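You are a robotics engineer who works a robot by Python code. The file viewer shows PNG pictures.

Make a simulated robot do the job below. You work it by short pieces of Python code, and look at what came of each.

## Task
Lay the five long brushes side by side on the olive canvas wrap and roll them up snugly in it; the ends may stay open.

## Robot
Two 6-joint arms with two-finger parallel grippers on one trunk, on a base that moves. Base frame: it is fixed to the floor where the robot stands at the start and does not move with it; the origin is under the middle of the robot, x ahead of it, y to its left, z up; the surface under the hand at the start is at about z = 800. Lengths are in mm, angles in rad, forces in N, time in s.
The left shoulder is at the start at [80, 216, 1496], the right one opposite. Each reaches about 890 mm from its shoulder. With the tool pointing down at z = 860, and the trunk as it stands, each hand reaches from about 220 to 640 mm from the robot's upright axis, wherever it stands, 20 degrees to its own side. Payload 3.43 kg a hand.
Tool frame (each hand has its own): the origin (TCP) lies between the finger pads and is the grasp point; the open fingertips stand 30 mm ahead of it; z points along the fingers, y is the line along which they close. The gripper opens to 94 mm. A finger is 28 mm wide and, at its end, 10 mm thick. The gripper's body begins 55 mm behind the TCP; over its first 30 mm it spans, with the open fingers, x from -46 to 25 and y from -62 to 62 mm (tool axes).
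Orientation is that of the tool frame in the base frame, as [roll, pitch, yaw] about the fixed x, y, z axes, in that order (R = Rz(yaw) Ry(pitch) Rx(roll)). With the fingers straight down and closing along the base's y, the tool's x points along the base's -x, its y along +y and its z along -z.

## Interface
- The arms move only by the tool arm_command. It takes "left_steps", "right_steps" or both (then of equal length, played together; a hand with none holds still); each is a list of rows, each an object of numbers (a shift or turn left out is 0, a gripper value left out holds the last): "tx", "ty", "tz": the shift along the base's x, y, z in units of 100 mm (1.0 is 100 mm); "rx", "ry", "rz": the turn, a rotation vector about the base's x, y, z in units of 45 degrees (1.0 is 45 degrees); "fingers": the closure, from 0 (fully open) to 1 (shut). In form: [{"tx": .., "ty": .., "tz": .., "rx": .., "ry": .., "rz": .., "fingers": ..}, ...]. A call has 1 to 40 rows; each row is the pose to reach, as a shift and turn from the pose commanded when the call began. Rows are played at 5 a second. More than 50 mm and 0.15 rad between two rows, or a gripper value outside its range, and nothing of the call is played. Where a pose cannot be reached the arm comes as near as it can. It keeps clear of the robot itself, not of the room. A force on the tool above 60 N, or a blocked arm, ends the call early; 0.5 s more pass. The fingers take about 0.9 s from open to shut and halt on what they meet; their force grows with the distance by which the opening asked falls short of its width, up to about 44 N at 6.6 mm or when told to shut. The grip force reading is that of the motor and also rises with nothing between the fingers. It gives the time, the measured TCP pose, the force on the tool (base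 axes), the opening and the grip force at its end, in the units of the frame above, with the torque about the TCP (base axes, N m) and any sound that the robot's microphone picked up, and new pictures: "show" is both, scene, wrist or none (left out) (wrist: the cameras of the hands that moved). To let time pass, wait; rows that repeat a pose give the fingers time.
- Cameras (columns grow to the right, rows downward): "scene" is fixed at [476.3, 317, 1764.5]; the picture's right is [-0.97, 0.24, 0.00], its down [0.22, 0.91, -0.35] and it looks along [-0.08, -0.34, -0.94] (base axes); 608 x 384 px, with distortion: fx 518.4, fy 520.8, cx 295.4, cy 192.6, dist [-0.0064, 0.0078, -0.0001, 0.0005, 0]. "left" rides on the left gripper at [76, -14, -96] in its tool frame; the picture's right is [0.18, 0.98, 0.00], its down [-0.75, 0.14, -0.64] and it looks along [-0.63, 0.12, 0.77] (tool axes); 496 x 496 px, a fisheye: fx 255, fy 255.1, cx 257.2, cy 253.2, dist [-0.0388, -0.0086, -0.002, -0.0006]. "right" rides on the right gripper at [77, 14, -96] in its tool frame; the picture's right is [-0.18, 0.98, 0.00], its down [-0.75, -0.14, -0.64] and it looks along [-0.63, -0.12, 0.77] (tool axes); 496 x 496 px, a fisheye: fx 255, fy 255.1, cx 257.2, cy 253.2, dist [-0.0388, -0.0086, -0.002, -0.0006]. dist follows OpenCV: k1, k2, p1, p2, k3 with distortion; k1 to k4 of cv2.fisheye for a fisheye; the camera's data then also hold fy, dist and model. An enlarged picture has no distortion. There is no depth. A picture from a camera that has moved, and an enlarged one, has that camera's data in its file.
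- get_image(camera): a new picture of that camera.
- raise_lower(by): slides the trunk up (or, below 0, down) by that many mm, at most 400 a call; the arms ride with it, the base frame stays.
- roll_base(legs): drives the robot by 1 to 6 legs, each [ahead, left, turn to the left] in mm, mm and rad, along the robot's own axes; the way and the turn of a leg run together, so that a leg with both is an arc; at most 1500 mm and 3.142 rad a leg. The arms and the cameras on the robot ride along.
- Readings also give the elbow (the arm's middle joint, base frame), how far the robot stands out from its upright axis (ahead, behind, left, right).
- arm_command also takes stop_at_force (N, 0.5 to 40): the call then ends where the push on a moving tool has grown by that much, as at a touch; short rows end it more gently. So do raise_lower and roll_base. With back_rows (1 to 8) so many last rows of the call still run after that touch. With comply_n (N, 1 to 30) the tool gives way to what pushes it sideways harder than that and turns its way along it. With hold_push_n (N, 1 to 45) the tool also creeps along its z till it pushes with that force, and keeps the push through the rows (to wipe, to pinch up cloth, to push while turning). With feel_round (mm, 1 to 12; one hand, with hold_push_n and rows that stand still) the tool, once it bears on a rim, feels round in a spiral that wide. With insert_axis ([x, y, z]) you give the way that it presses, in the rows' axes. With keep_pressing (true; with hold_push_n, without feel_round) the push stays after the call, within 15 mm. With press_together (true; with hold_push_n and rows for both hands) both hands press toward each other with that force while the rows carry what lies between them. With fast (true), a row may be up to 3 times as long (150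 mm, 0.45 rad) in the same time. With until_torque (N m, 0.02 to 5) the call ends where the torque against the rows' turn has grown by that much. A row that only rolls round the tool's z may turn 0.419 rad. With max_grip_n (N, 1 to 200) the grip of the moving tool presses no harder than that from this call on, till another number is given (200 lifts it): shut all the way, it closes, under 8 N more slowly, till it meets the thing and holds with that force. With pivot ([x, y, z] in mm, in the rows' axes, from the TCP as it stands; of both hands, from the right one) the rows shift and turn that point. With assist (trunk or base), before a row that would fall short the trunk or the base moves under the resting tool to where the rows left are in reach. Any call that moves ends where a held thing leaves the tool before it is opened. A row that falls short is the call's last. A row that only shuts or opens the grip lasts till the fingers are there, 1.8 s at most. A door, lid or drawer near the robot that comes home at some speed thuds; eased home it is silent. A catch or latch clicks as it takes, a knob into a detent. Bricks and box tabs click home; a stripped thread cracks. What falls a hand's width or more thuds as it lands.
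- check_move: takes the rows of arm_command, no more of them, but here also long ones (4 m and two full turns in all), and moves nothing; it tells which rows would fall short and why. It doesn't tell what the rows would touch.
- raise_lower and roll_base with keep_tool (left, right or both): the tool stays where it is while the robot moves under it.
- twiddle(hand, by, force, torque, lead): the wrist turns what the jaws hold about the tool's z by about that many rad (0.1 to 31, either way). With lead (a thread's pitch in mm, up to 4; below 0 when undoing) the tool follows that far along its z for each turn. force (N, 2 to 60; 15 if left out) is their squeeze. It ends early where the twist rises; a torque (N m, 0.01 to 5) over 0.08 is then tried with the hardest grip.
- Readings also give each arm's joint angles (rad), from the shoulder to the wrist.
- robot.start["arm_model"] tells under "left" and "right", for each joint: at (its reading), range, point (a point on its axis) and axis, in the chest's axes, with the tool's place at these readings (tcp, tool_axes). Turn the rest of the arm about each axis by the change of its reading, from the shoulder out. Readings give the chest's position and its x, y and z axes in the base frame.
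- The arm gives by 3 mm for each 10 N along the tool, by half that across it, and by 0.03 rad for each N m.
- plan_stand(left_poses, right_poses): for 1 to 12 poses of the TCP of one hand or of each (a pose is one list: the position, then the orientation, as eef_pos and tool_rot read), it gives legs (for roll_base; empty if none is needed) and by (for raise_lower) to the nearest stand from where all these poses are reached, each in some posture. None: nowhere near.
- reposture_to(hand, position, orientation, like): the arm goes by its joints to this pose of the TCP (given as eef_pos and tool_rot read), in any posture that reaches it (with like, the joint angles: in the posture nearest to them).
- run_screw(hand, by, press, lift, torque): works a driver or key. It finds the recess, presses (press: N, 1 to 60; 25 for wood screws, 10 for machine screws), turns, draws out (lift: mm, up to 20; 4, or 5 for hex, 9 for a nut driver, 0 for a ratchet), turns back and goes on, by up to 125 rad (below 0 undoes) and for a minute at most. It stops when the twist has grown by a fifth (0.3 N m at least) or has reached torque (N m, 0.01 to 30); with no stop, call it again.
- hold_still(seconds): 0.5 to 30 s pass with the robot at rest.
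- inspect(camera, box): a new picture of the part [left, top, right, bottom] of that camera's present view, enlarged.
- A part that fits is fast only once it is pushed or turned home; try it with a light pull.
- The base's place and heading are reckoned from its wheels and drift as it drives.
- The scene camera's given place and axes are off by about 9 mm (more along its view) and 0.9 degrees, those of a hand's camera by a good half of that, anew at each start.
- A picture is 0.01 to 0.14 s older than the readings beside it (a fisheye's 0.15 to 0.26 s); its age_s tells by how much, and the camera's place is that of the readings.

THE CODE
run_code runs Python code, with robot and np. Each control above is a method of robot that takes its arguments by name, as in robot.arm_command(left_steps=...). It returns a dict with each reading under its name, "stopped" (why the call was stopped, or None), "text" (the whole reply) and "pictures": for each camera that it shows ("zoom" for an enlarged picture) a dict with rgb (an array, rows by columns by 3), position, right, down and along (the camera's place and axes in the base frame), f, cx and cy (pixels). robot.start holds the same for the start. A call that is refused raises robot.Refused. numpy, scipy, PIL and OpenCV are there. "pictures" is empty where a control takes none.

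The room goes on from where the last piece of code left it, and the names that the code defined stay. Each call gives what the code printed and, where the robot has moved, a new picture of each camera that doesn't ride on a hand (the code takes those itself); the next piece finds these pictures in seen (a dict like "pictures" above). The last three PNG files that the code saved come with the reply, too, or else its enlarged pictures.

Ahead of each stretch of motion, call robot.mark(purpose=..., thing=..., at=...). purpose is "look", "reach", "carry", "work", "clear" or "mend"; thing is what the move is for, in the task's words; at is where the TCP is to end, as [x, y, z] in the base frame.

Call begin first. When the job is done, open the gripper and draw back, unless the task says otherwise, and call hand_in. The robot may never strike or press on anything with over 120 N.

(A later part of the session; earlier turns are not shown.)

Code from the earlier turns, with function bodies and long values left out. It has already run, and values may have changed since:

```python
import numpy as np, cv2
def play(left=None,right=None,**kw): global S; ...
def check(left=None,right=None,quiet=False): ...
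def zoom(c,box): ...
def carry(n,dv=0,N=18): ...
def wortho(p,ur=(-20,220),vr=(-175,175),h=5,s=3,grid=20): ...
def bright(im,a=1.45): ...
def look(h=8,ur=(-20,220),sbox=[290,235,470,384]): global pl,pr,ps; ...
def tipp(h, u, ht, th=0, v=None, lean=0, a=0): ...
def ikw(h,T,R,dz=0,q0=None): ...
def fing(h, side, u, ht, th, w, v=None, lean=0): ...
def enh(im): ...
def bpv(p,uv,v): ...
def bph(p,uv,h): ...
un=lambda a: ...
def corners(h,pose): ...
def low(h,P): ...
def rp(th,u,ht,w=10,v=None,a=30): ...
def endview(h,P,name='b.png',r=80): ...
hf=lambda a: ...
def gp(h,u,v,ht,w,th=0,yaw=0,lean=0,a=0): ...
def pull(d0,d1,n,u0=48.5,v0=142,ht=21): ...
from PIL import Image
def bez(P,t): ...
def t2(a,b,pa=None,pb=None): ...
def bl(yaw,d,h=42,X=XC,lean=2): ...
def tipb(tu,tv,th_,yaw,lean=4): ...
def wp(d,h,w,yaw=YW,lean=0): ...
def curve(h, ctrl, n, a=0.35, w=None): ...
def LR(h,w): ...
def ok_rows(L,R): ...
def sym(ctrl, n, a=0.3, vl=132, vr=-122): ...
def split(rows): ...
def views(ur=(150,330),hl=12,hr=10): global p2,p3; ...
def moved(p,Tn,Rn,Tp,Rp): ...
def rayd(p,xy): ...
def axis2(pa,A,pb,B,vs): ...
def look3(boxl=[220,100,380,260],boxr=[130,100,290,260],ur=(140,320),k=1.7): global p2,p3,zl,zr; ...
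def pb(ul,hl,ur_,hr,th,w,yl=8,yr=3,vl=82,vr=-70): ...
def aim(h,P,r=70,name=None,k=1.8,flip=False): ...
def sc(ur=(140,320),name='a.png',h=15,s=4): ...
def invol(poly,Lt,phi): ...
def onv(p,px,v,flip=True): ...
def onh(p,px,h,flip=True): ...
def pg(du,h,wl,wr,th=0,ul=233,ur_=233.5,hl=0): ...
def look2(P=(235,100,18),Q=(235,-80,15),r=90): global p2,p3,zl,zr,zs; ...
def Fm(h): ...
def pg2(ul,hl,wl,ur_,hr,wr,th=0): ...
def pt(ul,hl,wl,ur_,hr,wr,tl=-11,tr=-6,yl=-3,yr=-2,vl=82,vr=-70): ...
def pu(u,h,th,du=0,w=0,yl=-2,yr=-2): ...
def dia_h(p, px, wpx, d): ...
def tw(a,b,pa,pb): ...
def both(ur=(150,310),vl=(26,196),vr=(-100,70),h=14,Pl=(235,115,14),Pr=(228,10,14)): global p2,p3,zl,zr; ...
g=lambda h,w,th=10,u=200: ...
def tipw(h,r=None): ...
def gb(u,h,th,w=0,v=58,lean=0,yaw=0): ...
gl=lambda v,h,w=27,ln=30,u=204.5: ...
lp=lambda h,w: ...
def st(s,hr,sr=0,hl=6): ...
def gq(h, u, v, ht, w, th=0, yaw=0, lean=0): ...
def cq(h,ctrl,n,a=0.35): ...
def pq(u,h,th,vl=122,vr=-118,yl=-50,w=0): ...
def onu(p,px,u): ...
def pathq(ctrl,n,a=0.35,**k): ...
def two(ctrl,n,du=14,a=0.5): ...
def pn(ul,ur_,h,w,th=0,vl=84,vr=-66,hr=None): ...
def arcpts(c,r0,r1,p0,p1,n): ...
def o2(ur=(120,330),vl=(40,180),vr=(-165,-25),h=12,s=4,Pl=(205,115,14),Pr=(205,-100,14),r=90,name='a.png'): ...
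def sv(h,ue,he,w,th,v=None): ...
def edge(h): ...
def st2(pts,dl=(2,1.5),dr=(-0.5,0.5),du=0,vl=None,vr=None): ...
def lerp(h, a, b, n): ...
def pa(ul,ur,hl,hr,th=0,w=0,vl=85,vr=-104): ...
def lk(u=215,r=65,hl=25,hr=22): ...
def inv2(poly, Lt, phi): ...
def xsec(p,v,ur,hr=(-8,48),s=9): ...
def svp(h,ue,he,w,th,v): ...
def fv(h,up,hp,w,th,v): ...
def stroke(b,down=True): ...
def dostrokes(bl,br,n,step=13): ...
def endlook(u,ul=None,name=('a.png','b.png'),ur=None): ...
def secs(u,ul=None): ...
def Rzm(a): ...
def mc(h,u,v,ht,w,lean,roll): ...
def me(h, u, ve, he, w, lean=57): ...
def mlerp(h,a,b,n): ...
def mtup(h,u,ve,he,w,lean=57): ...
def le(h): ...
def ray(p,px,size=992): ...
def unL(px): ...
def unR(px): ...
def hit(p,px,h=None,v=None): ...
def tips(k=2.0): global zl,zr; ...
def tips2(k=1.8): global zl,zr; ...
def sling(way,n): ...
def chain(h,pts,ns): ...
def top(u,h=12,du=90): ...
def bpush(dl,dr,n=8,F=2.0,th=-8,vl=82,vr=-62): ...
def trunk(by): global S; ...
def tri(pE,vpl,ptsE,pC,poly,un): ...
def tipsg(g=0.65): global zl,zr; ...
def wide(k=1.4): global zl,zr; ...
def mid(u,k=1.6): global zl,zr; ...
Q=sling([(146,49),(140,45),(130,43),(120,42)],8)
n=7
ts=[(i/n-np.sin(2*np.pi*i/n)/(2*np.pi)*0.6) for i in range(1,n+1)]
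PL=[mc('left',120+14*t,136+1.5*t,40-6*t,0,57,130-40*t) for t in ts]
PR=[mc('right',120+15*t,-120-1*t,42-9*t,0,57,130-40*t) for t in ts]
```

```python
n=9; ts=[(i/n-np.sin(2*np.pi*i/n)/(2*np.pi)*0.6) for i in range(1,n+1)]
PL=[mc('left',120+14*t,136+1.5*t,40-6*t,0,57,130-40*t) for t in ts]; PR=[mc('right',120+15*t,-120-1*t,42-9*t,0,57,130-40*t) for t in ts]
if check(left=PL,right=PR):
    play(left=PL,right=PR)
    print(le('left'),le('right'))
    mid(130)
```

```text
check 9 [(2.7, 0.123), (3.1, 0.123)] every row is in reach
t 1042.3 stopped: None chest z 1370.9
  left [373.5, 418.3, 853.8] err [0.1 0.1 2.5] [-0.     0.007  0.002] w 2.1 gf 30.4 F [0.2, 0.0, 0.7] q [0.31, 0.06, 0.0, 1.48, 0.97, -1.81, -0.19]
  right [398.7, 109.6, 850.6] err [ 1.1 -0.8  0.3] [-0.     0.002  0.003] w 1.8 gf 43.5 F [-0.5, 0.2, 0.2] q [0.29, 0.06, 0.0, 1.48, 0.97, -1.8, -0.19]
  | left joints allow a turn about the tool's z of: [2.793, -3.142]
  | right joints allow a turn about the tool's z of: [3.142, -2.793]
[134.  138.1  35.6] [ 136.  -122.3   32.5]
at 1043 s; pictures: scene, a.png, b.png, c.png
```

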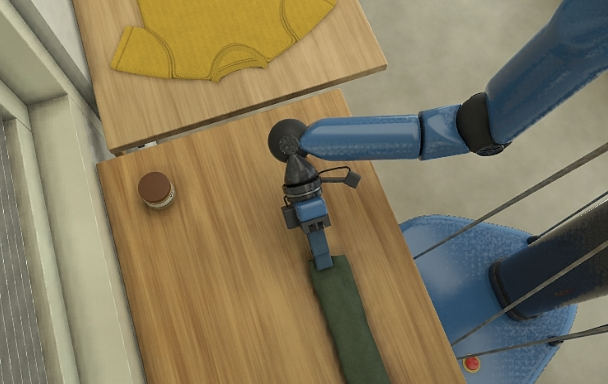

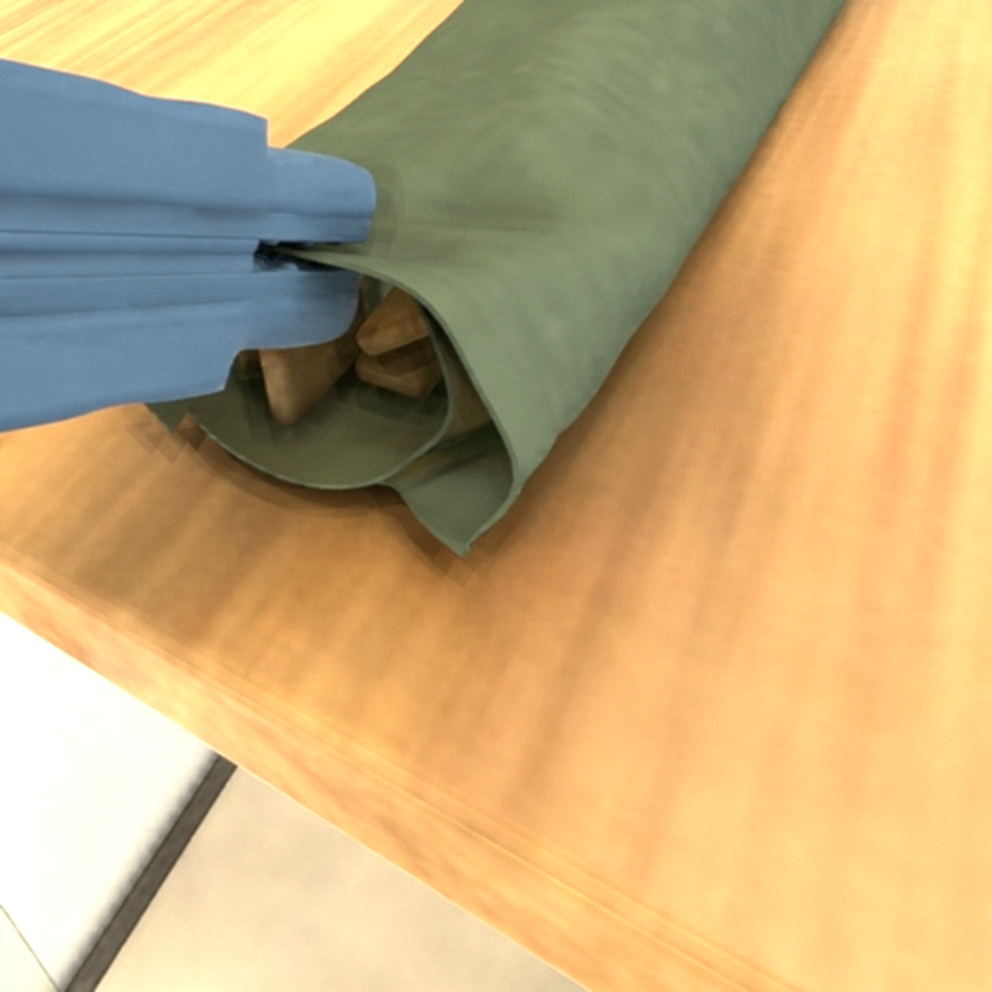

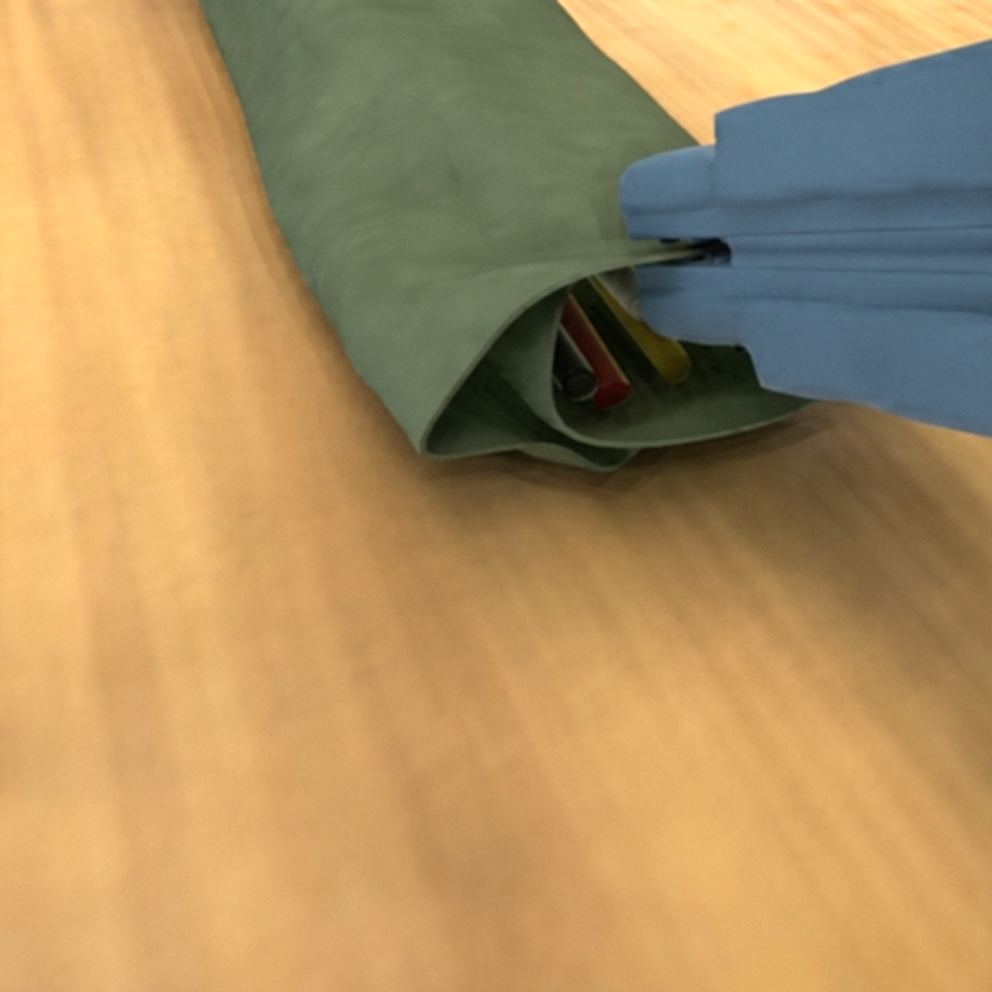

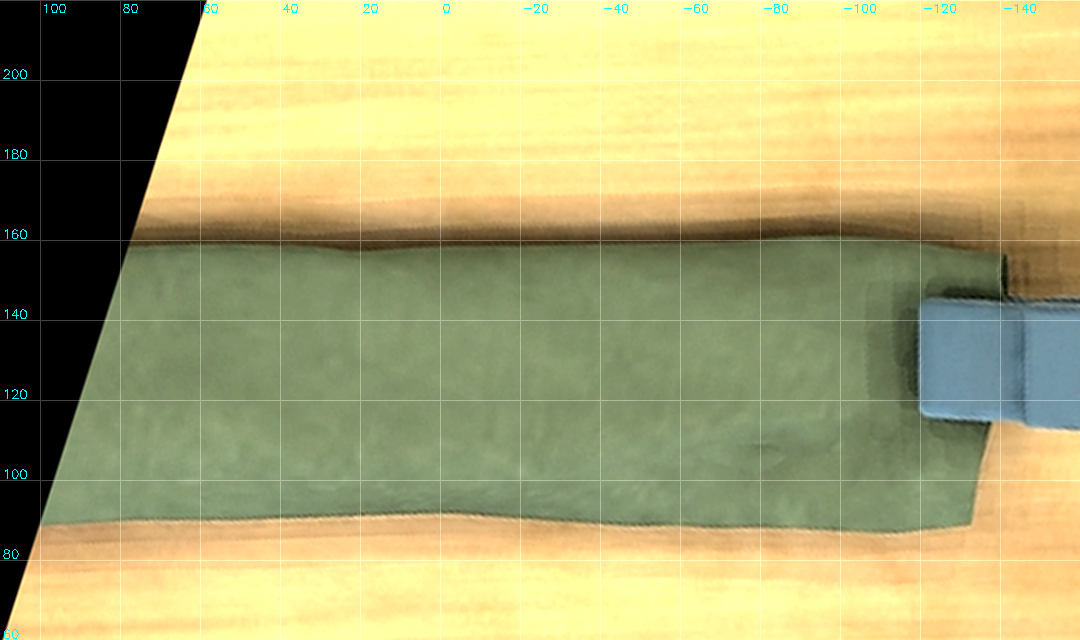

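```python
n=12; ts=[(i/n-np.sin(2*np.pi*i/n)/(2*np.pi)*0.6) for i in range(1,n+1)]
PL=[mc('left',134-54*t,137.5-1.5*t,34-3*t,0,57,90+22*t) for t in ts]; PR=[mc('right',135-52*t,-121+1*t,33-2*t,0,57,90+22*t) for t in ts]
print(low('left',PL),low('right',PR))
robot.mark(purpose='work',thing='olive canvas wrap',at=[float(x) for x in PL[-1][0]])
if check(left=PL,right=PR):
    play(left=PL,right=PR)
    print(tipw('left'),tipw('right'))
    mid(95)
```

```text
[27.2, 26.8, 25.6, 24.1, 22.3, 20.4, 18.7, 17.2, 16.2, 15.4, 15.0, 14.6] [26.3, 25.9, 24.8, 23.3, 21.6, 19.9, 18.3, 17.0, 16.0, 15.4, 14.9, 14.6]
check 12 [(7.1, 0.05), (6.8, 0.05)] every row is in reach
t 1045.6 stopped: None chest z 1370.9
  left [320.1, 412.3, 850.3] err [ 0.4 -0.4  2. ] [ 0.001  0.003 -0.001] w 2.1 gf 30.6 F [0.2, -0.5, -0.3] q [0.35, -0.09, 0.0, 1.64, 0.96, -1.85, 0.17]
  right [346.5, 108.2, 849.5] err [0.8 0.7 1.2] [ 0.002  0.    -0.002] w 1.8 gf 43.6 F [-0.4, 0.2, 0.2] q [0.34, -0.09, 0.0, 1.63, 0.96, -1.83, 0.17]
  | left joints allow a turn about the tool's z of: [3.142, -2.793]
  | right joints allow a turn about the tool's z of: [2.793, -3.142]
[ 80.3 135.6  32.9] [  83.9 -119.3   32.2]
at 1047 s; pictures: scene, a.png, b.png, c.png
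```

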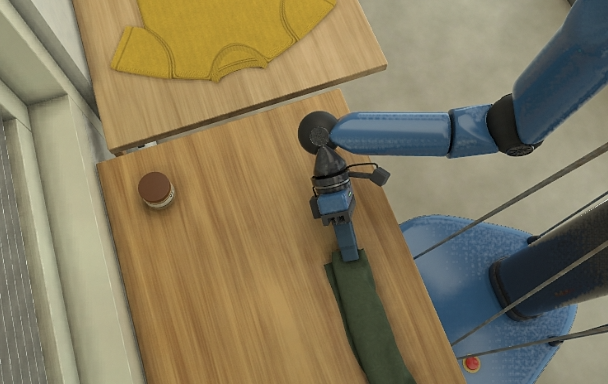

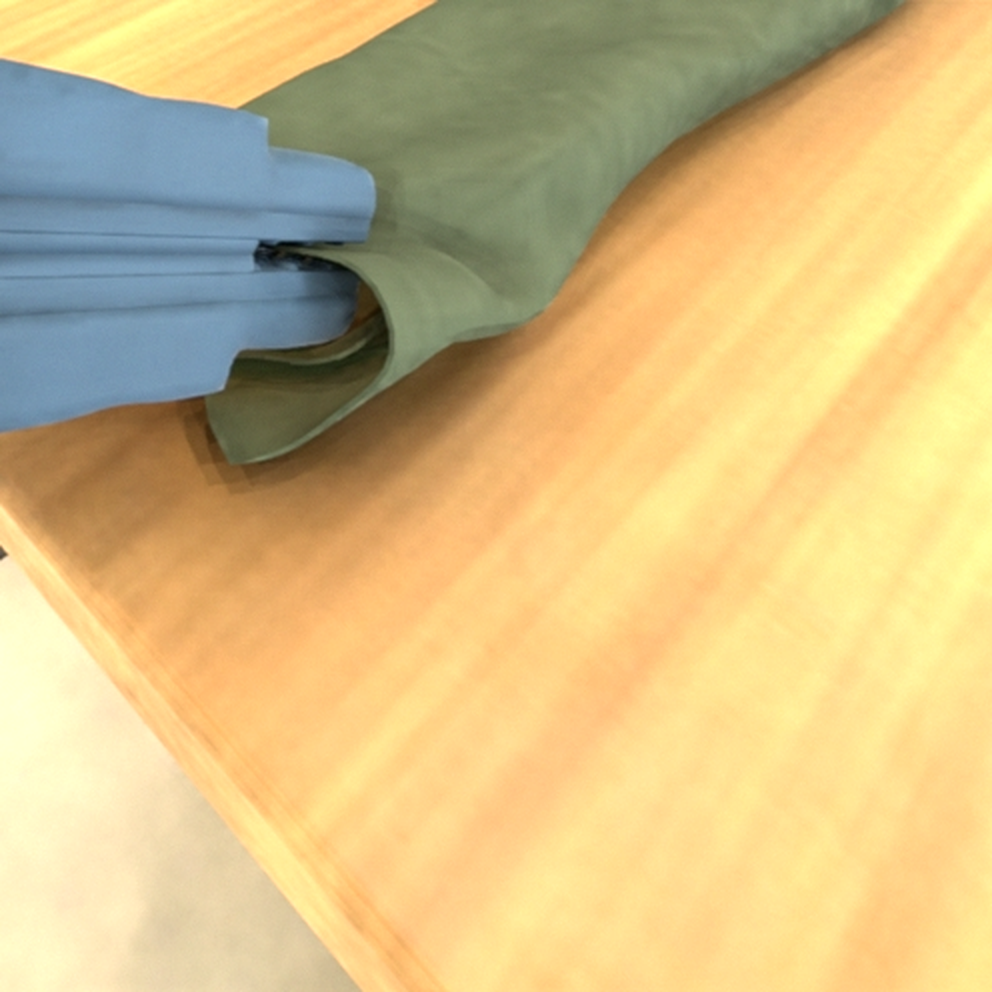

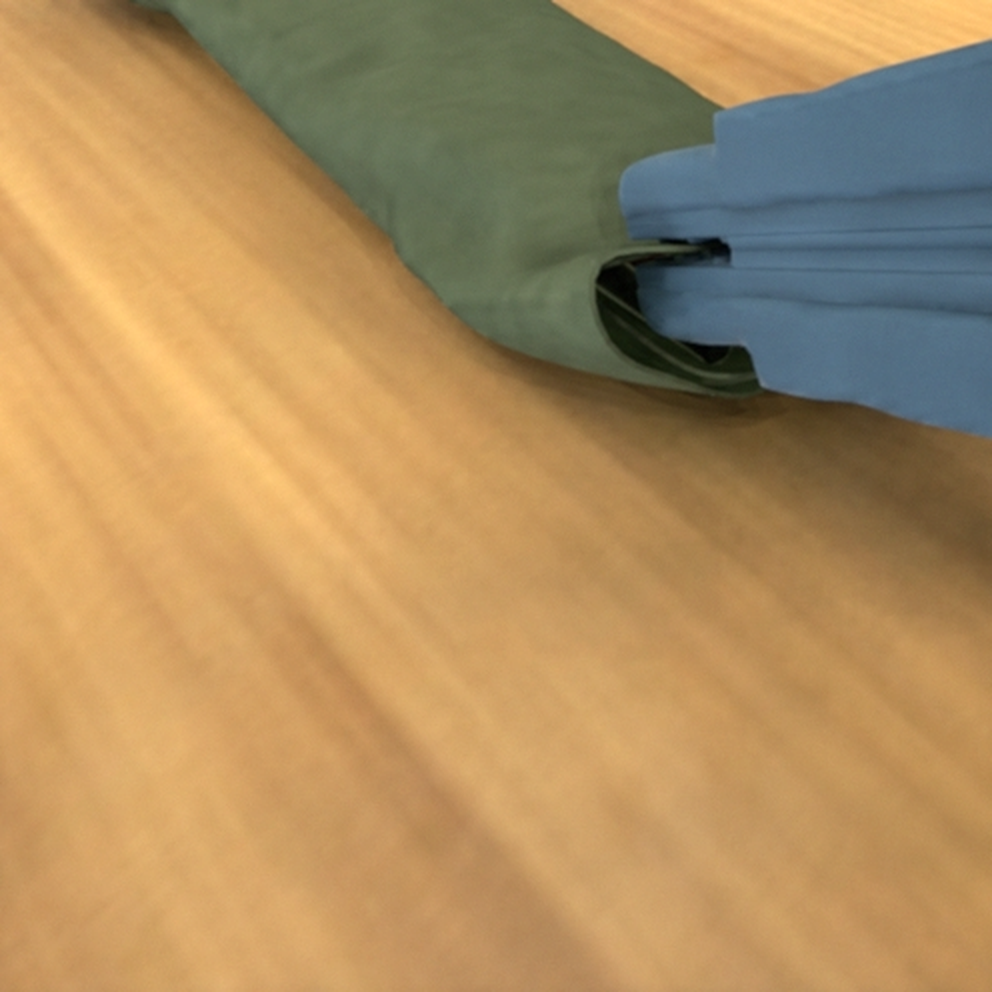

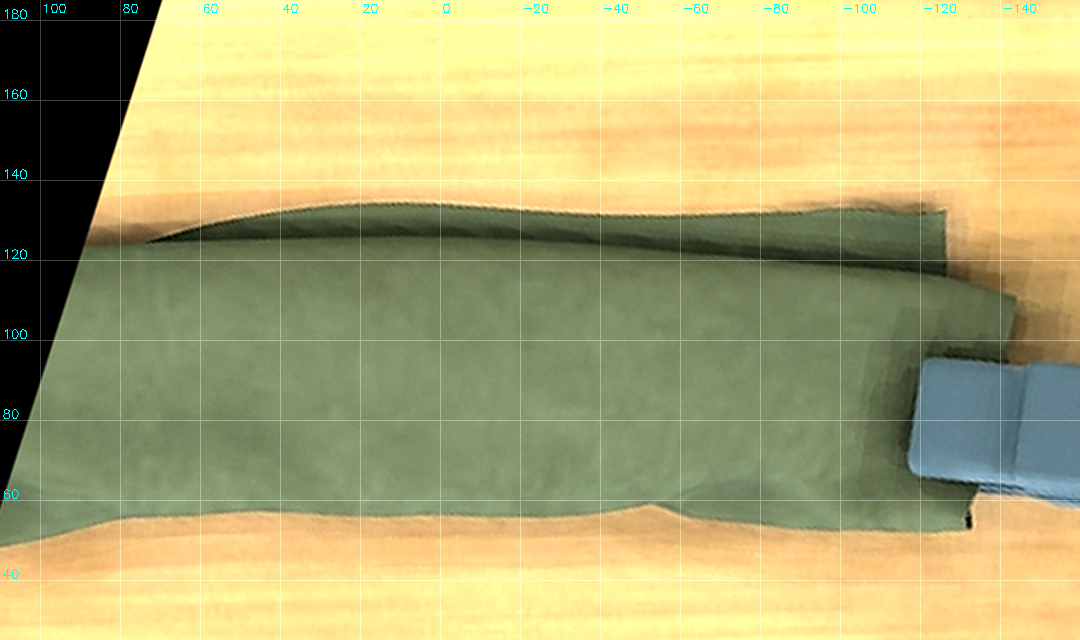

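```python
Q=sling([(82,31),(86,55),(92,90),(115,122),(170,132),(235,128),(268,112),(262,88),(240,68),(215,58)],36)
N=len(Q)
rl=[112+16*min(1,(i+1)/14) for i in range(N)]
PL=[mc('left',u-2*max(0,1-(i+1)/6),136.5,h-1,0,57,rl[i]) for i,(u,h) in enumerate(Q)]; PR=[mc('right',u,-120,h,0,57,rl[i]) for i,(u,h) in enumerate(Q)]
print(np.round(Q).tolist())
robot.mark(purpose='mend',thing='olive canvas wrap',at=[float(x) for x in PL[-1][0]])
if check(left=PL,right=PR):
    play(left=PL,right=PR)
    print(tipw('left'),tipw('right'))
    mid(215)
```

```text
[[83.0, 34.0], [83.0, 37.0], [84.0, 40.0], [84.0, 44.0], [85.0, 49.0], [86.0, 54.0], [87.0, 61.0], [88.0, 69.0], [89.0, 77.0], [91.0, 87.0], [95.0, 98.0], [101.0, 109.0], [110.0, 118.0], [122.0, 126.0], [136.0, 130.0], [152.0, 132.0], [168.0, 132.0], [184.0, 132.0], [199.0, 132.0], [214.0, 131.0], [230.0, 129.0], [247.0, 125.0], [261.0, 120.0], [268.0, 111.0], [267.0, 99.0], [262.0, 88.0], [256.0, 80.0], [249.0, 74.0], [243.0, 70.0], [237.0, 67.0], [232.0, 64.0], [228.0, 62.0], [224.0, 61.0], [221.0, 60.0], [218.0, 59.0], [215.0, 58.0]]
check 36 [(17.2, 0.02), (17.2, 0.02)] every row is in reach
t 1054.4 stopped: None chest z 1370.9
  left [454.6, 423.8, 874.4] err [0.3 0.5 0.1] [-0.001  0.004 -0.003] w 2.1 gf 30.7 F [0.7, -0.3, -0.8] q [0.25, 0.28, 0.0, 1.26, 0.98, -1.77, 0.5]
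  right [477.9, 117.9, 875.2] err [ 0.6  0.5 -0.1] [ 0.003 -0.007 -0.004] w 1.8 gf 43.8 F [0.1, 0.7, -0.5] q [0.24, 0.27, 0.0, 1.28, 0.98, -1.75, 0.51]
  | left joints allow a turn about the tool's z of: [3.491, -2.443]
  | right joints allow a turn about the tool's z of: [2.443, -3.491]
[215.2 136.9  57.1] [ 215.9 -119.5   57.9]
at 1055 s; pictures: scene, a.png, b.png, c.png
```

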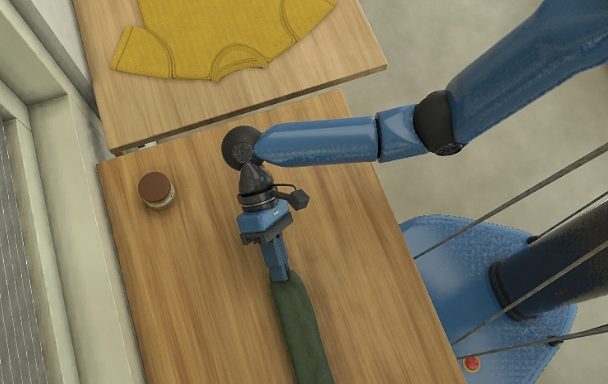

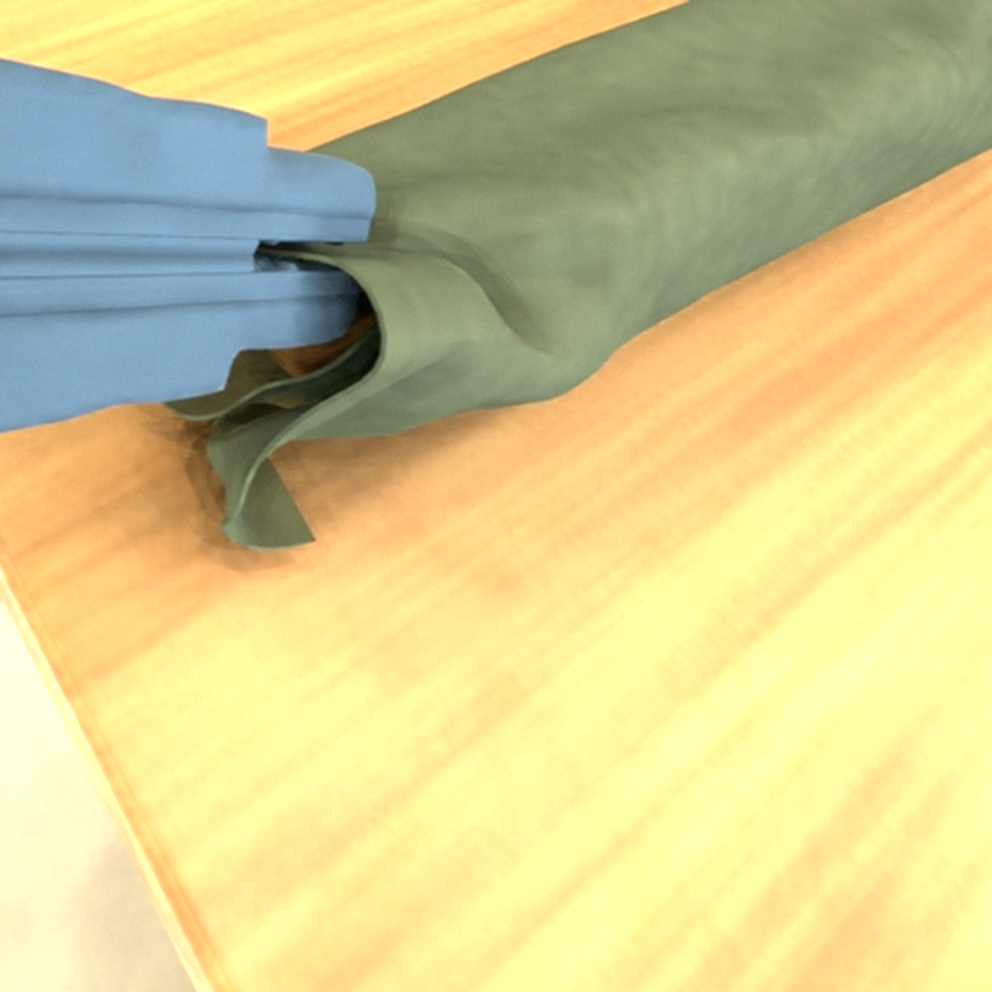

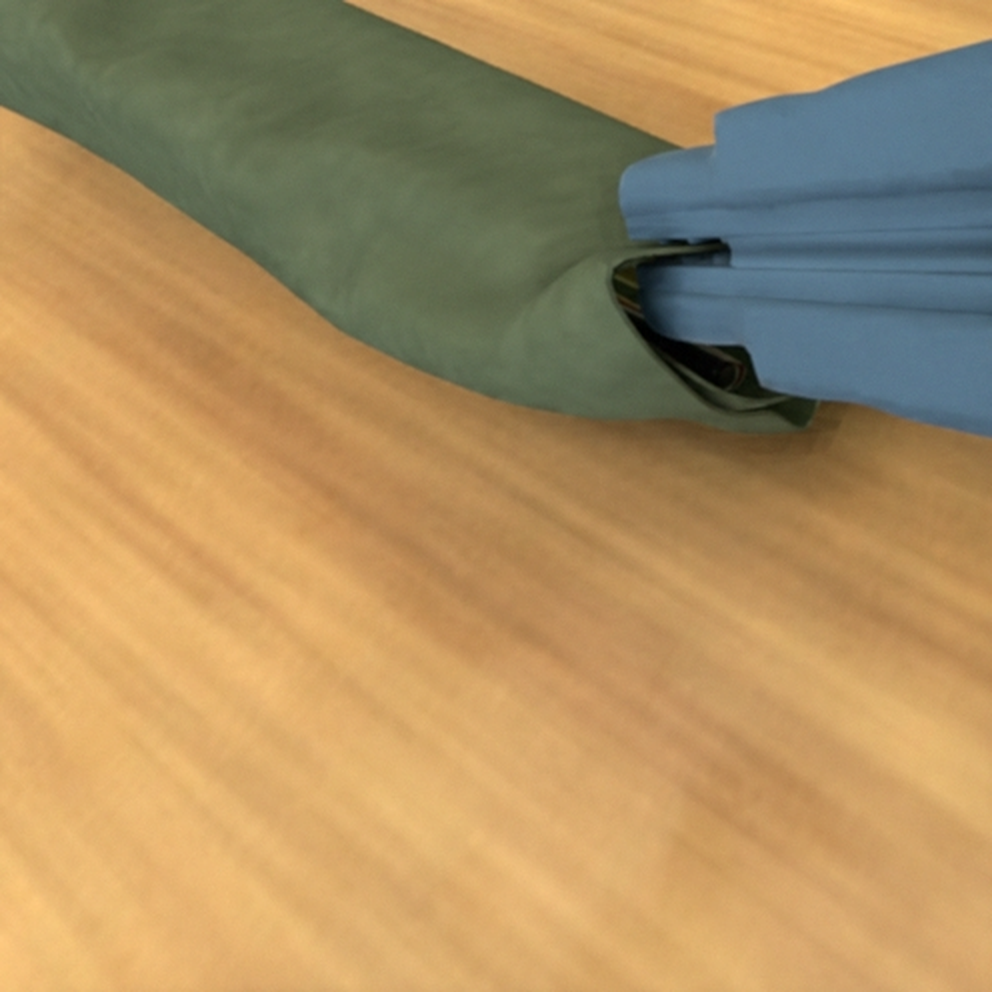

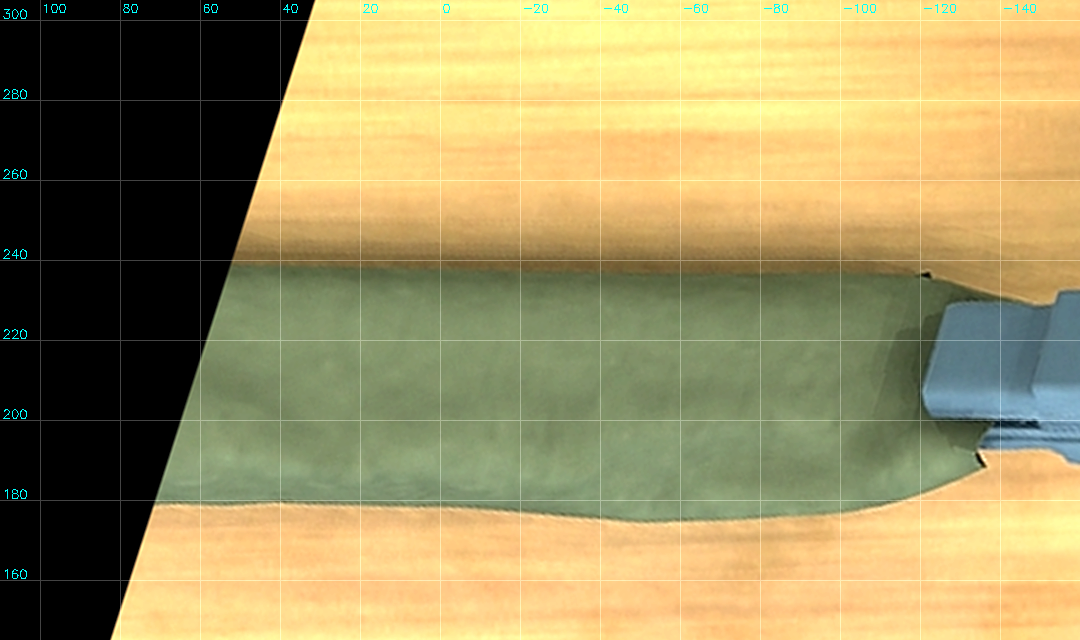

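```python
n=16; ts=[(i/n-np.sin(2*np.pi*i/n)/(2*np.pi)*0.4) for i in range(1,n+1)]
hf=lambda t: 58-7*min(1,t/0.3)-4.5*max(0,(t-0.3)/0.7)
PL=[mc('left',215-66*t,137,hf(t)-1,0,57,128) for t in ts]; PR=[mc('right',215-66*t,-120.5,hf(t)-0.5,0,57,128) for t in ts]
robot.mark(purpose='work',thing='olive canvas wrap',at=[float(x) for x in PL[-1][0]])
if check(left=PL,right=PR):
    play(left=PL,right=PR)
    print(tipw('left'),tipw('right'))
    mid(149)
```

```text
check 16 [(5.8, 0.0), (5.8, 0.0)] every row is in reach
t 1058.2 stopped: None chest z 1370.9
  left [389.5, 416.7, 864.5] err [ 1.1 -2.2  1.7] [-0.001  0.004 -0.003] w 2.1 gf 30.6 F [0.7, -1.8, -0.4] q [0.29, 0.09, 0.0, 1.48, 0.98, -1.82, 0.5]
  right [411.5, 111.3, 863.5] err [-0.  -0.6  0.2] [ 0.004 -0.007 -0.003] w 1.8 gf 44.3 F [0.3, 1.9, -0.7] q [0.28, 0.08, 0.0, 1.48, 0.98, -1.8, 0.5]
  | left joints allow a turn about the tool's z of: [3.491, -2.443]
  | right joints allow a turn about the tool's z of: [2.443, -3.491]
[149.8 134.7  47.2] [ 149.1 -121.1   46.2]
at 1058 s; pictures: scene, a.png, b.png, c.png
```

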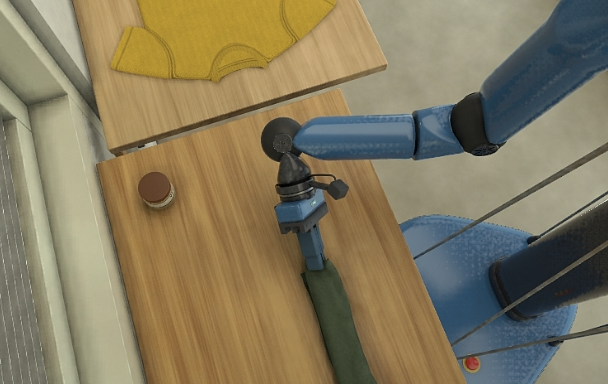

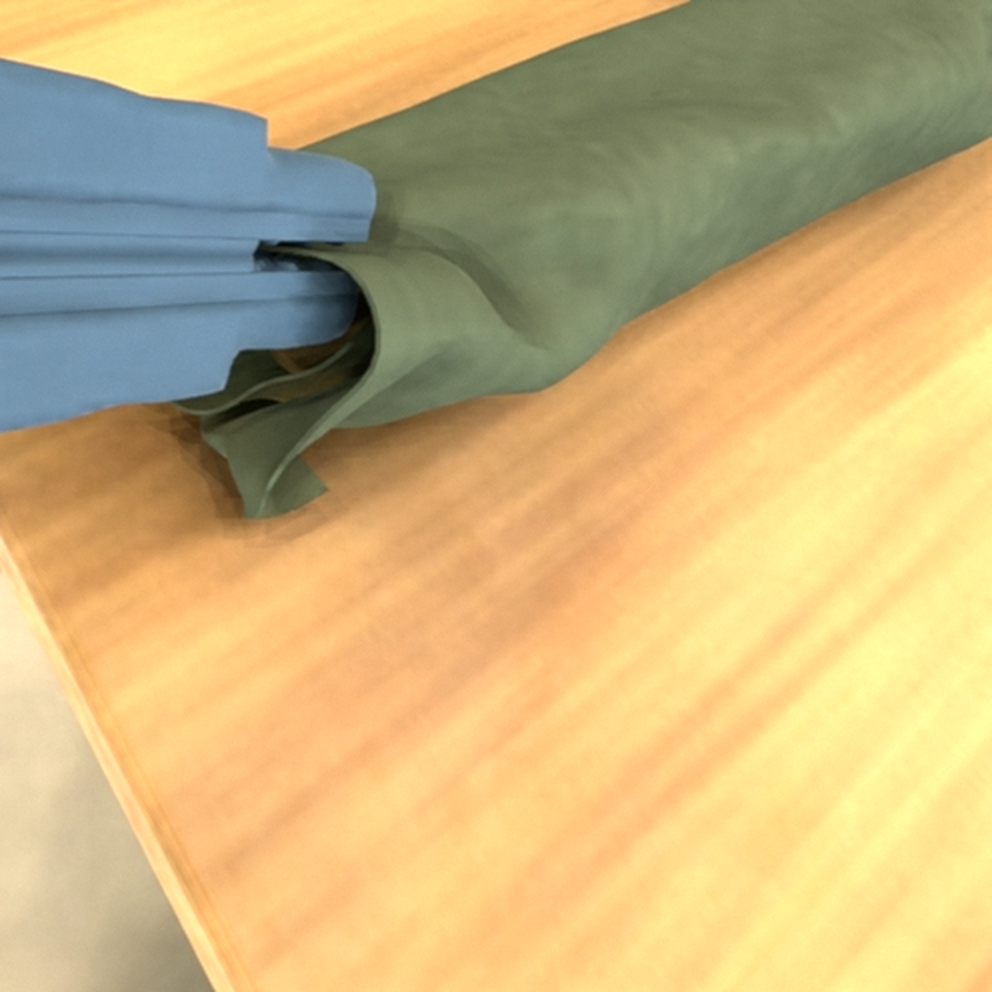

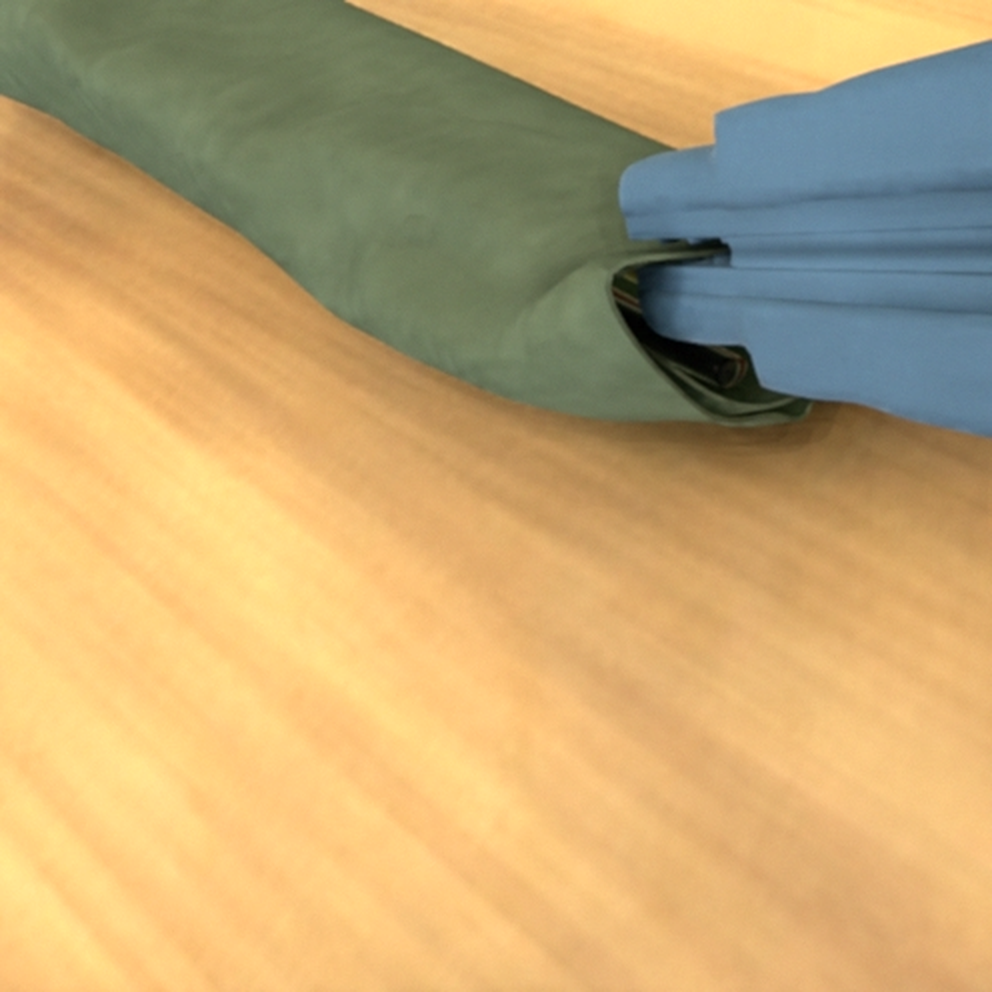

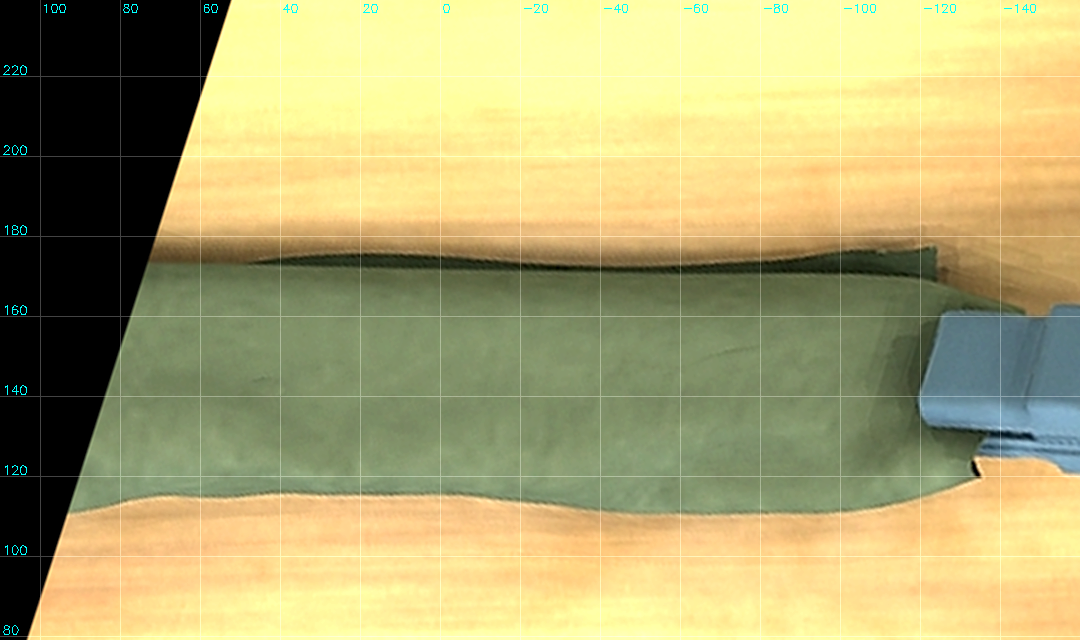

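```python
n=7; ts=[(i/n-np.sin(2*np.pi*i/n)/(2*np.pi)*0.5) for i in range(1,n+1)]
PL=[mc('left',149+1*t,137+0.5*t,45.5-10*t,0,57,128-30*t) for t in ts]; PR=[mc('right',149+2*t,-120.5-0.5*t,46-11*t,0,57,128-30*t) for t in ts]
robot.mark(purpose='work',thing='olive canvas wrap',at=[float(x) for x in PL[-1][0]])
ok=check(left=PL,right=PR)
if ok:
    play(left=PL,right=PR)
    def mt(h,u,ve,he,w,roll): return mtup(h,u,ve,he,w)[:5]+(roll,)
    TL=[mt('left',150,137.5,35,8,98),mt('left',150,137.5,34.5,12,96),mt('left',150,143,34,12,94),mt('left',149,155,34,12,92),mt('left',147,170,36,12,90)]
    TR=[mt('right',151,-121,34.5,8,98),mt('right',151,-121,34,12,96),mt('right',151,-127,33,12,94),mt('right',150,-140,33,12,92),mt('right',148,-156,35,12,90)]
    PL=[mc('left',*t) for t in TL]+mlerp('left',TL[-1],(146,184,46,50,52,45),6)+mlerp('left',(146,184,46,50,52,45),(145,192,34,86,48,0),6)
    PR=[mc('right',*t) for t in TR]+mlerp('right',TR[-1],(146,-170,44,50,52,45),6)+mlerp('right',(146,-170,44,50,52,45),(145,-177,33,86,48,0),6)
    robot.mark(purpose='clear',thing='olive canvas wrap',at=[float(x) for x in PL[-1][0]])
    if check(left=PL,right=PR):
        play(left=PL,right=PR)
        pL=aim('left',(145,145,14),r=90); pR=aim('right',(145,-128,12),r=90)
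        Image.fromarray(np.vstack([xsec(pL,151,(65,225)),xsec(pR,-135,(65,225))])).save('a.png')
        z=zoom('scene',[230,230,450,384])
        Image.fromarray(bright(wortho(z,ur=(70,230),vr=(-160,110),h=14,s=4))).save('b.png')
        Image.fromarray(np.hstack([bright(cv2.resize(pL['rgb'],(760,760)),1.7),bright(cv2.resize(pR['rgb'],(760,760)),1.7)])[::-1,::-1]).save('c.png')
```

```text
check 7 [(2.1, 0.111), (2.4, 0.111)] every row is in reach
t 1060.1 stopped: None chest z 1370.9
  left [389.9, 419.2, 855.1] err [ 0.5 -0.2  2.3] [0.002 0.007 0.002] w 2.1 gf 31.0 F [0.3, 0.7, 0.5] q [0.29, 0.1, 0.0, 1.44, 0.97, -1.8, -0.04]
  right [413.1, 111.9, 853.2] err [-0.4  0.3  0.9] [ 0.002 -0.007 -0.   ] w 1.8 gf 43.7 F [-0.5, -0.4, 0.1] q [0.28, 0.09, 0.0, 1.44, 0.97, -1.78, -0.05]
  | left joints allow a turn about the tool's z of: [2.967, -2.967]
  | right joints allow a turn about the tool's z of: [2.967, -2.967]
check 17 [(15.3, 0.132), (16.2, 0.132)] every row is in reach
t 1063.9 stopped: None chest z 1370.9
  left [381.1, 469.4, 857.2] err [ 0.6 -1.2  2.1] [-0.003 -0.001  0.006] w 86.1 gf 0.0 F [0.3, 0.9, 0.3] q [0.38, 0.1, 0.0, 1.52, 0.82, -1.88, -1.79]
  right [412.3, 58.4, 853.8] err [ 0.8  0.3 -0.3] [-0.003  0.002  0.001] w 85.7 gf 0.1 F [-0.5, -0.3, -0.4] q [0.37, 0.1, 0.0, 1.51, 0.81, -1.87, -1.79]
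  | left joints allow a turn about the tool's z of: [1.222, -4.712]
  | right joints allow a turn about the tool's z of: [4.712, -1.222]
at 1064 s; pictures: scene, a.png, b.png, c.png
```

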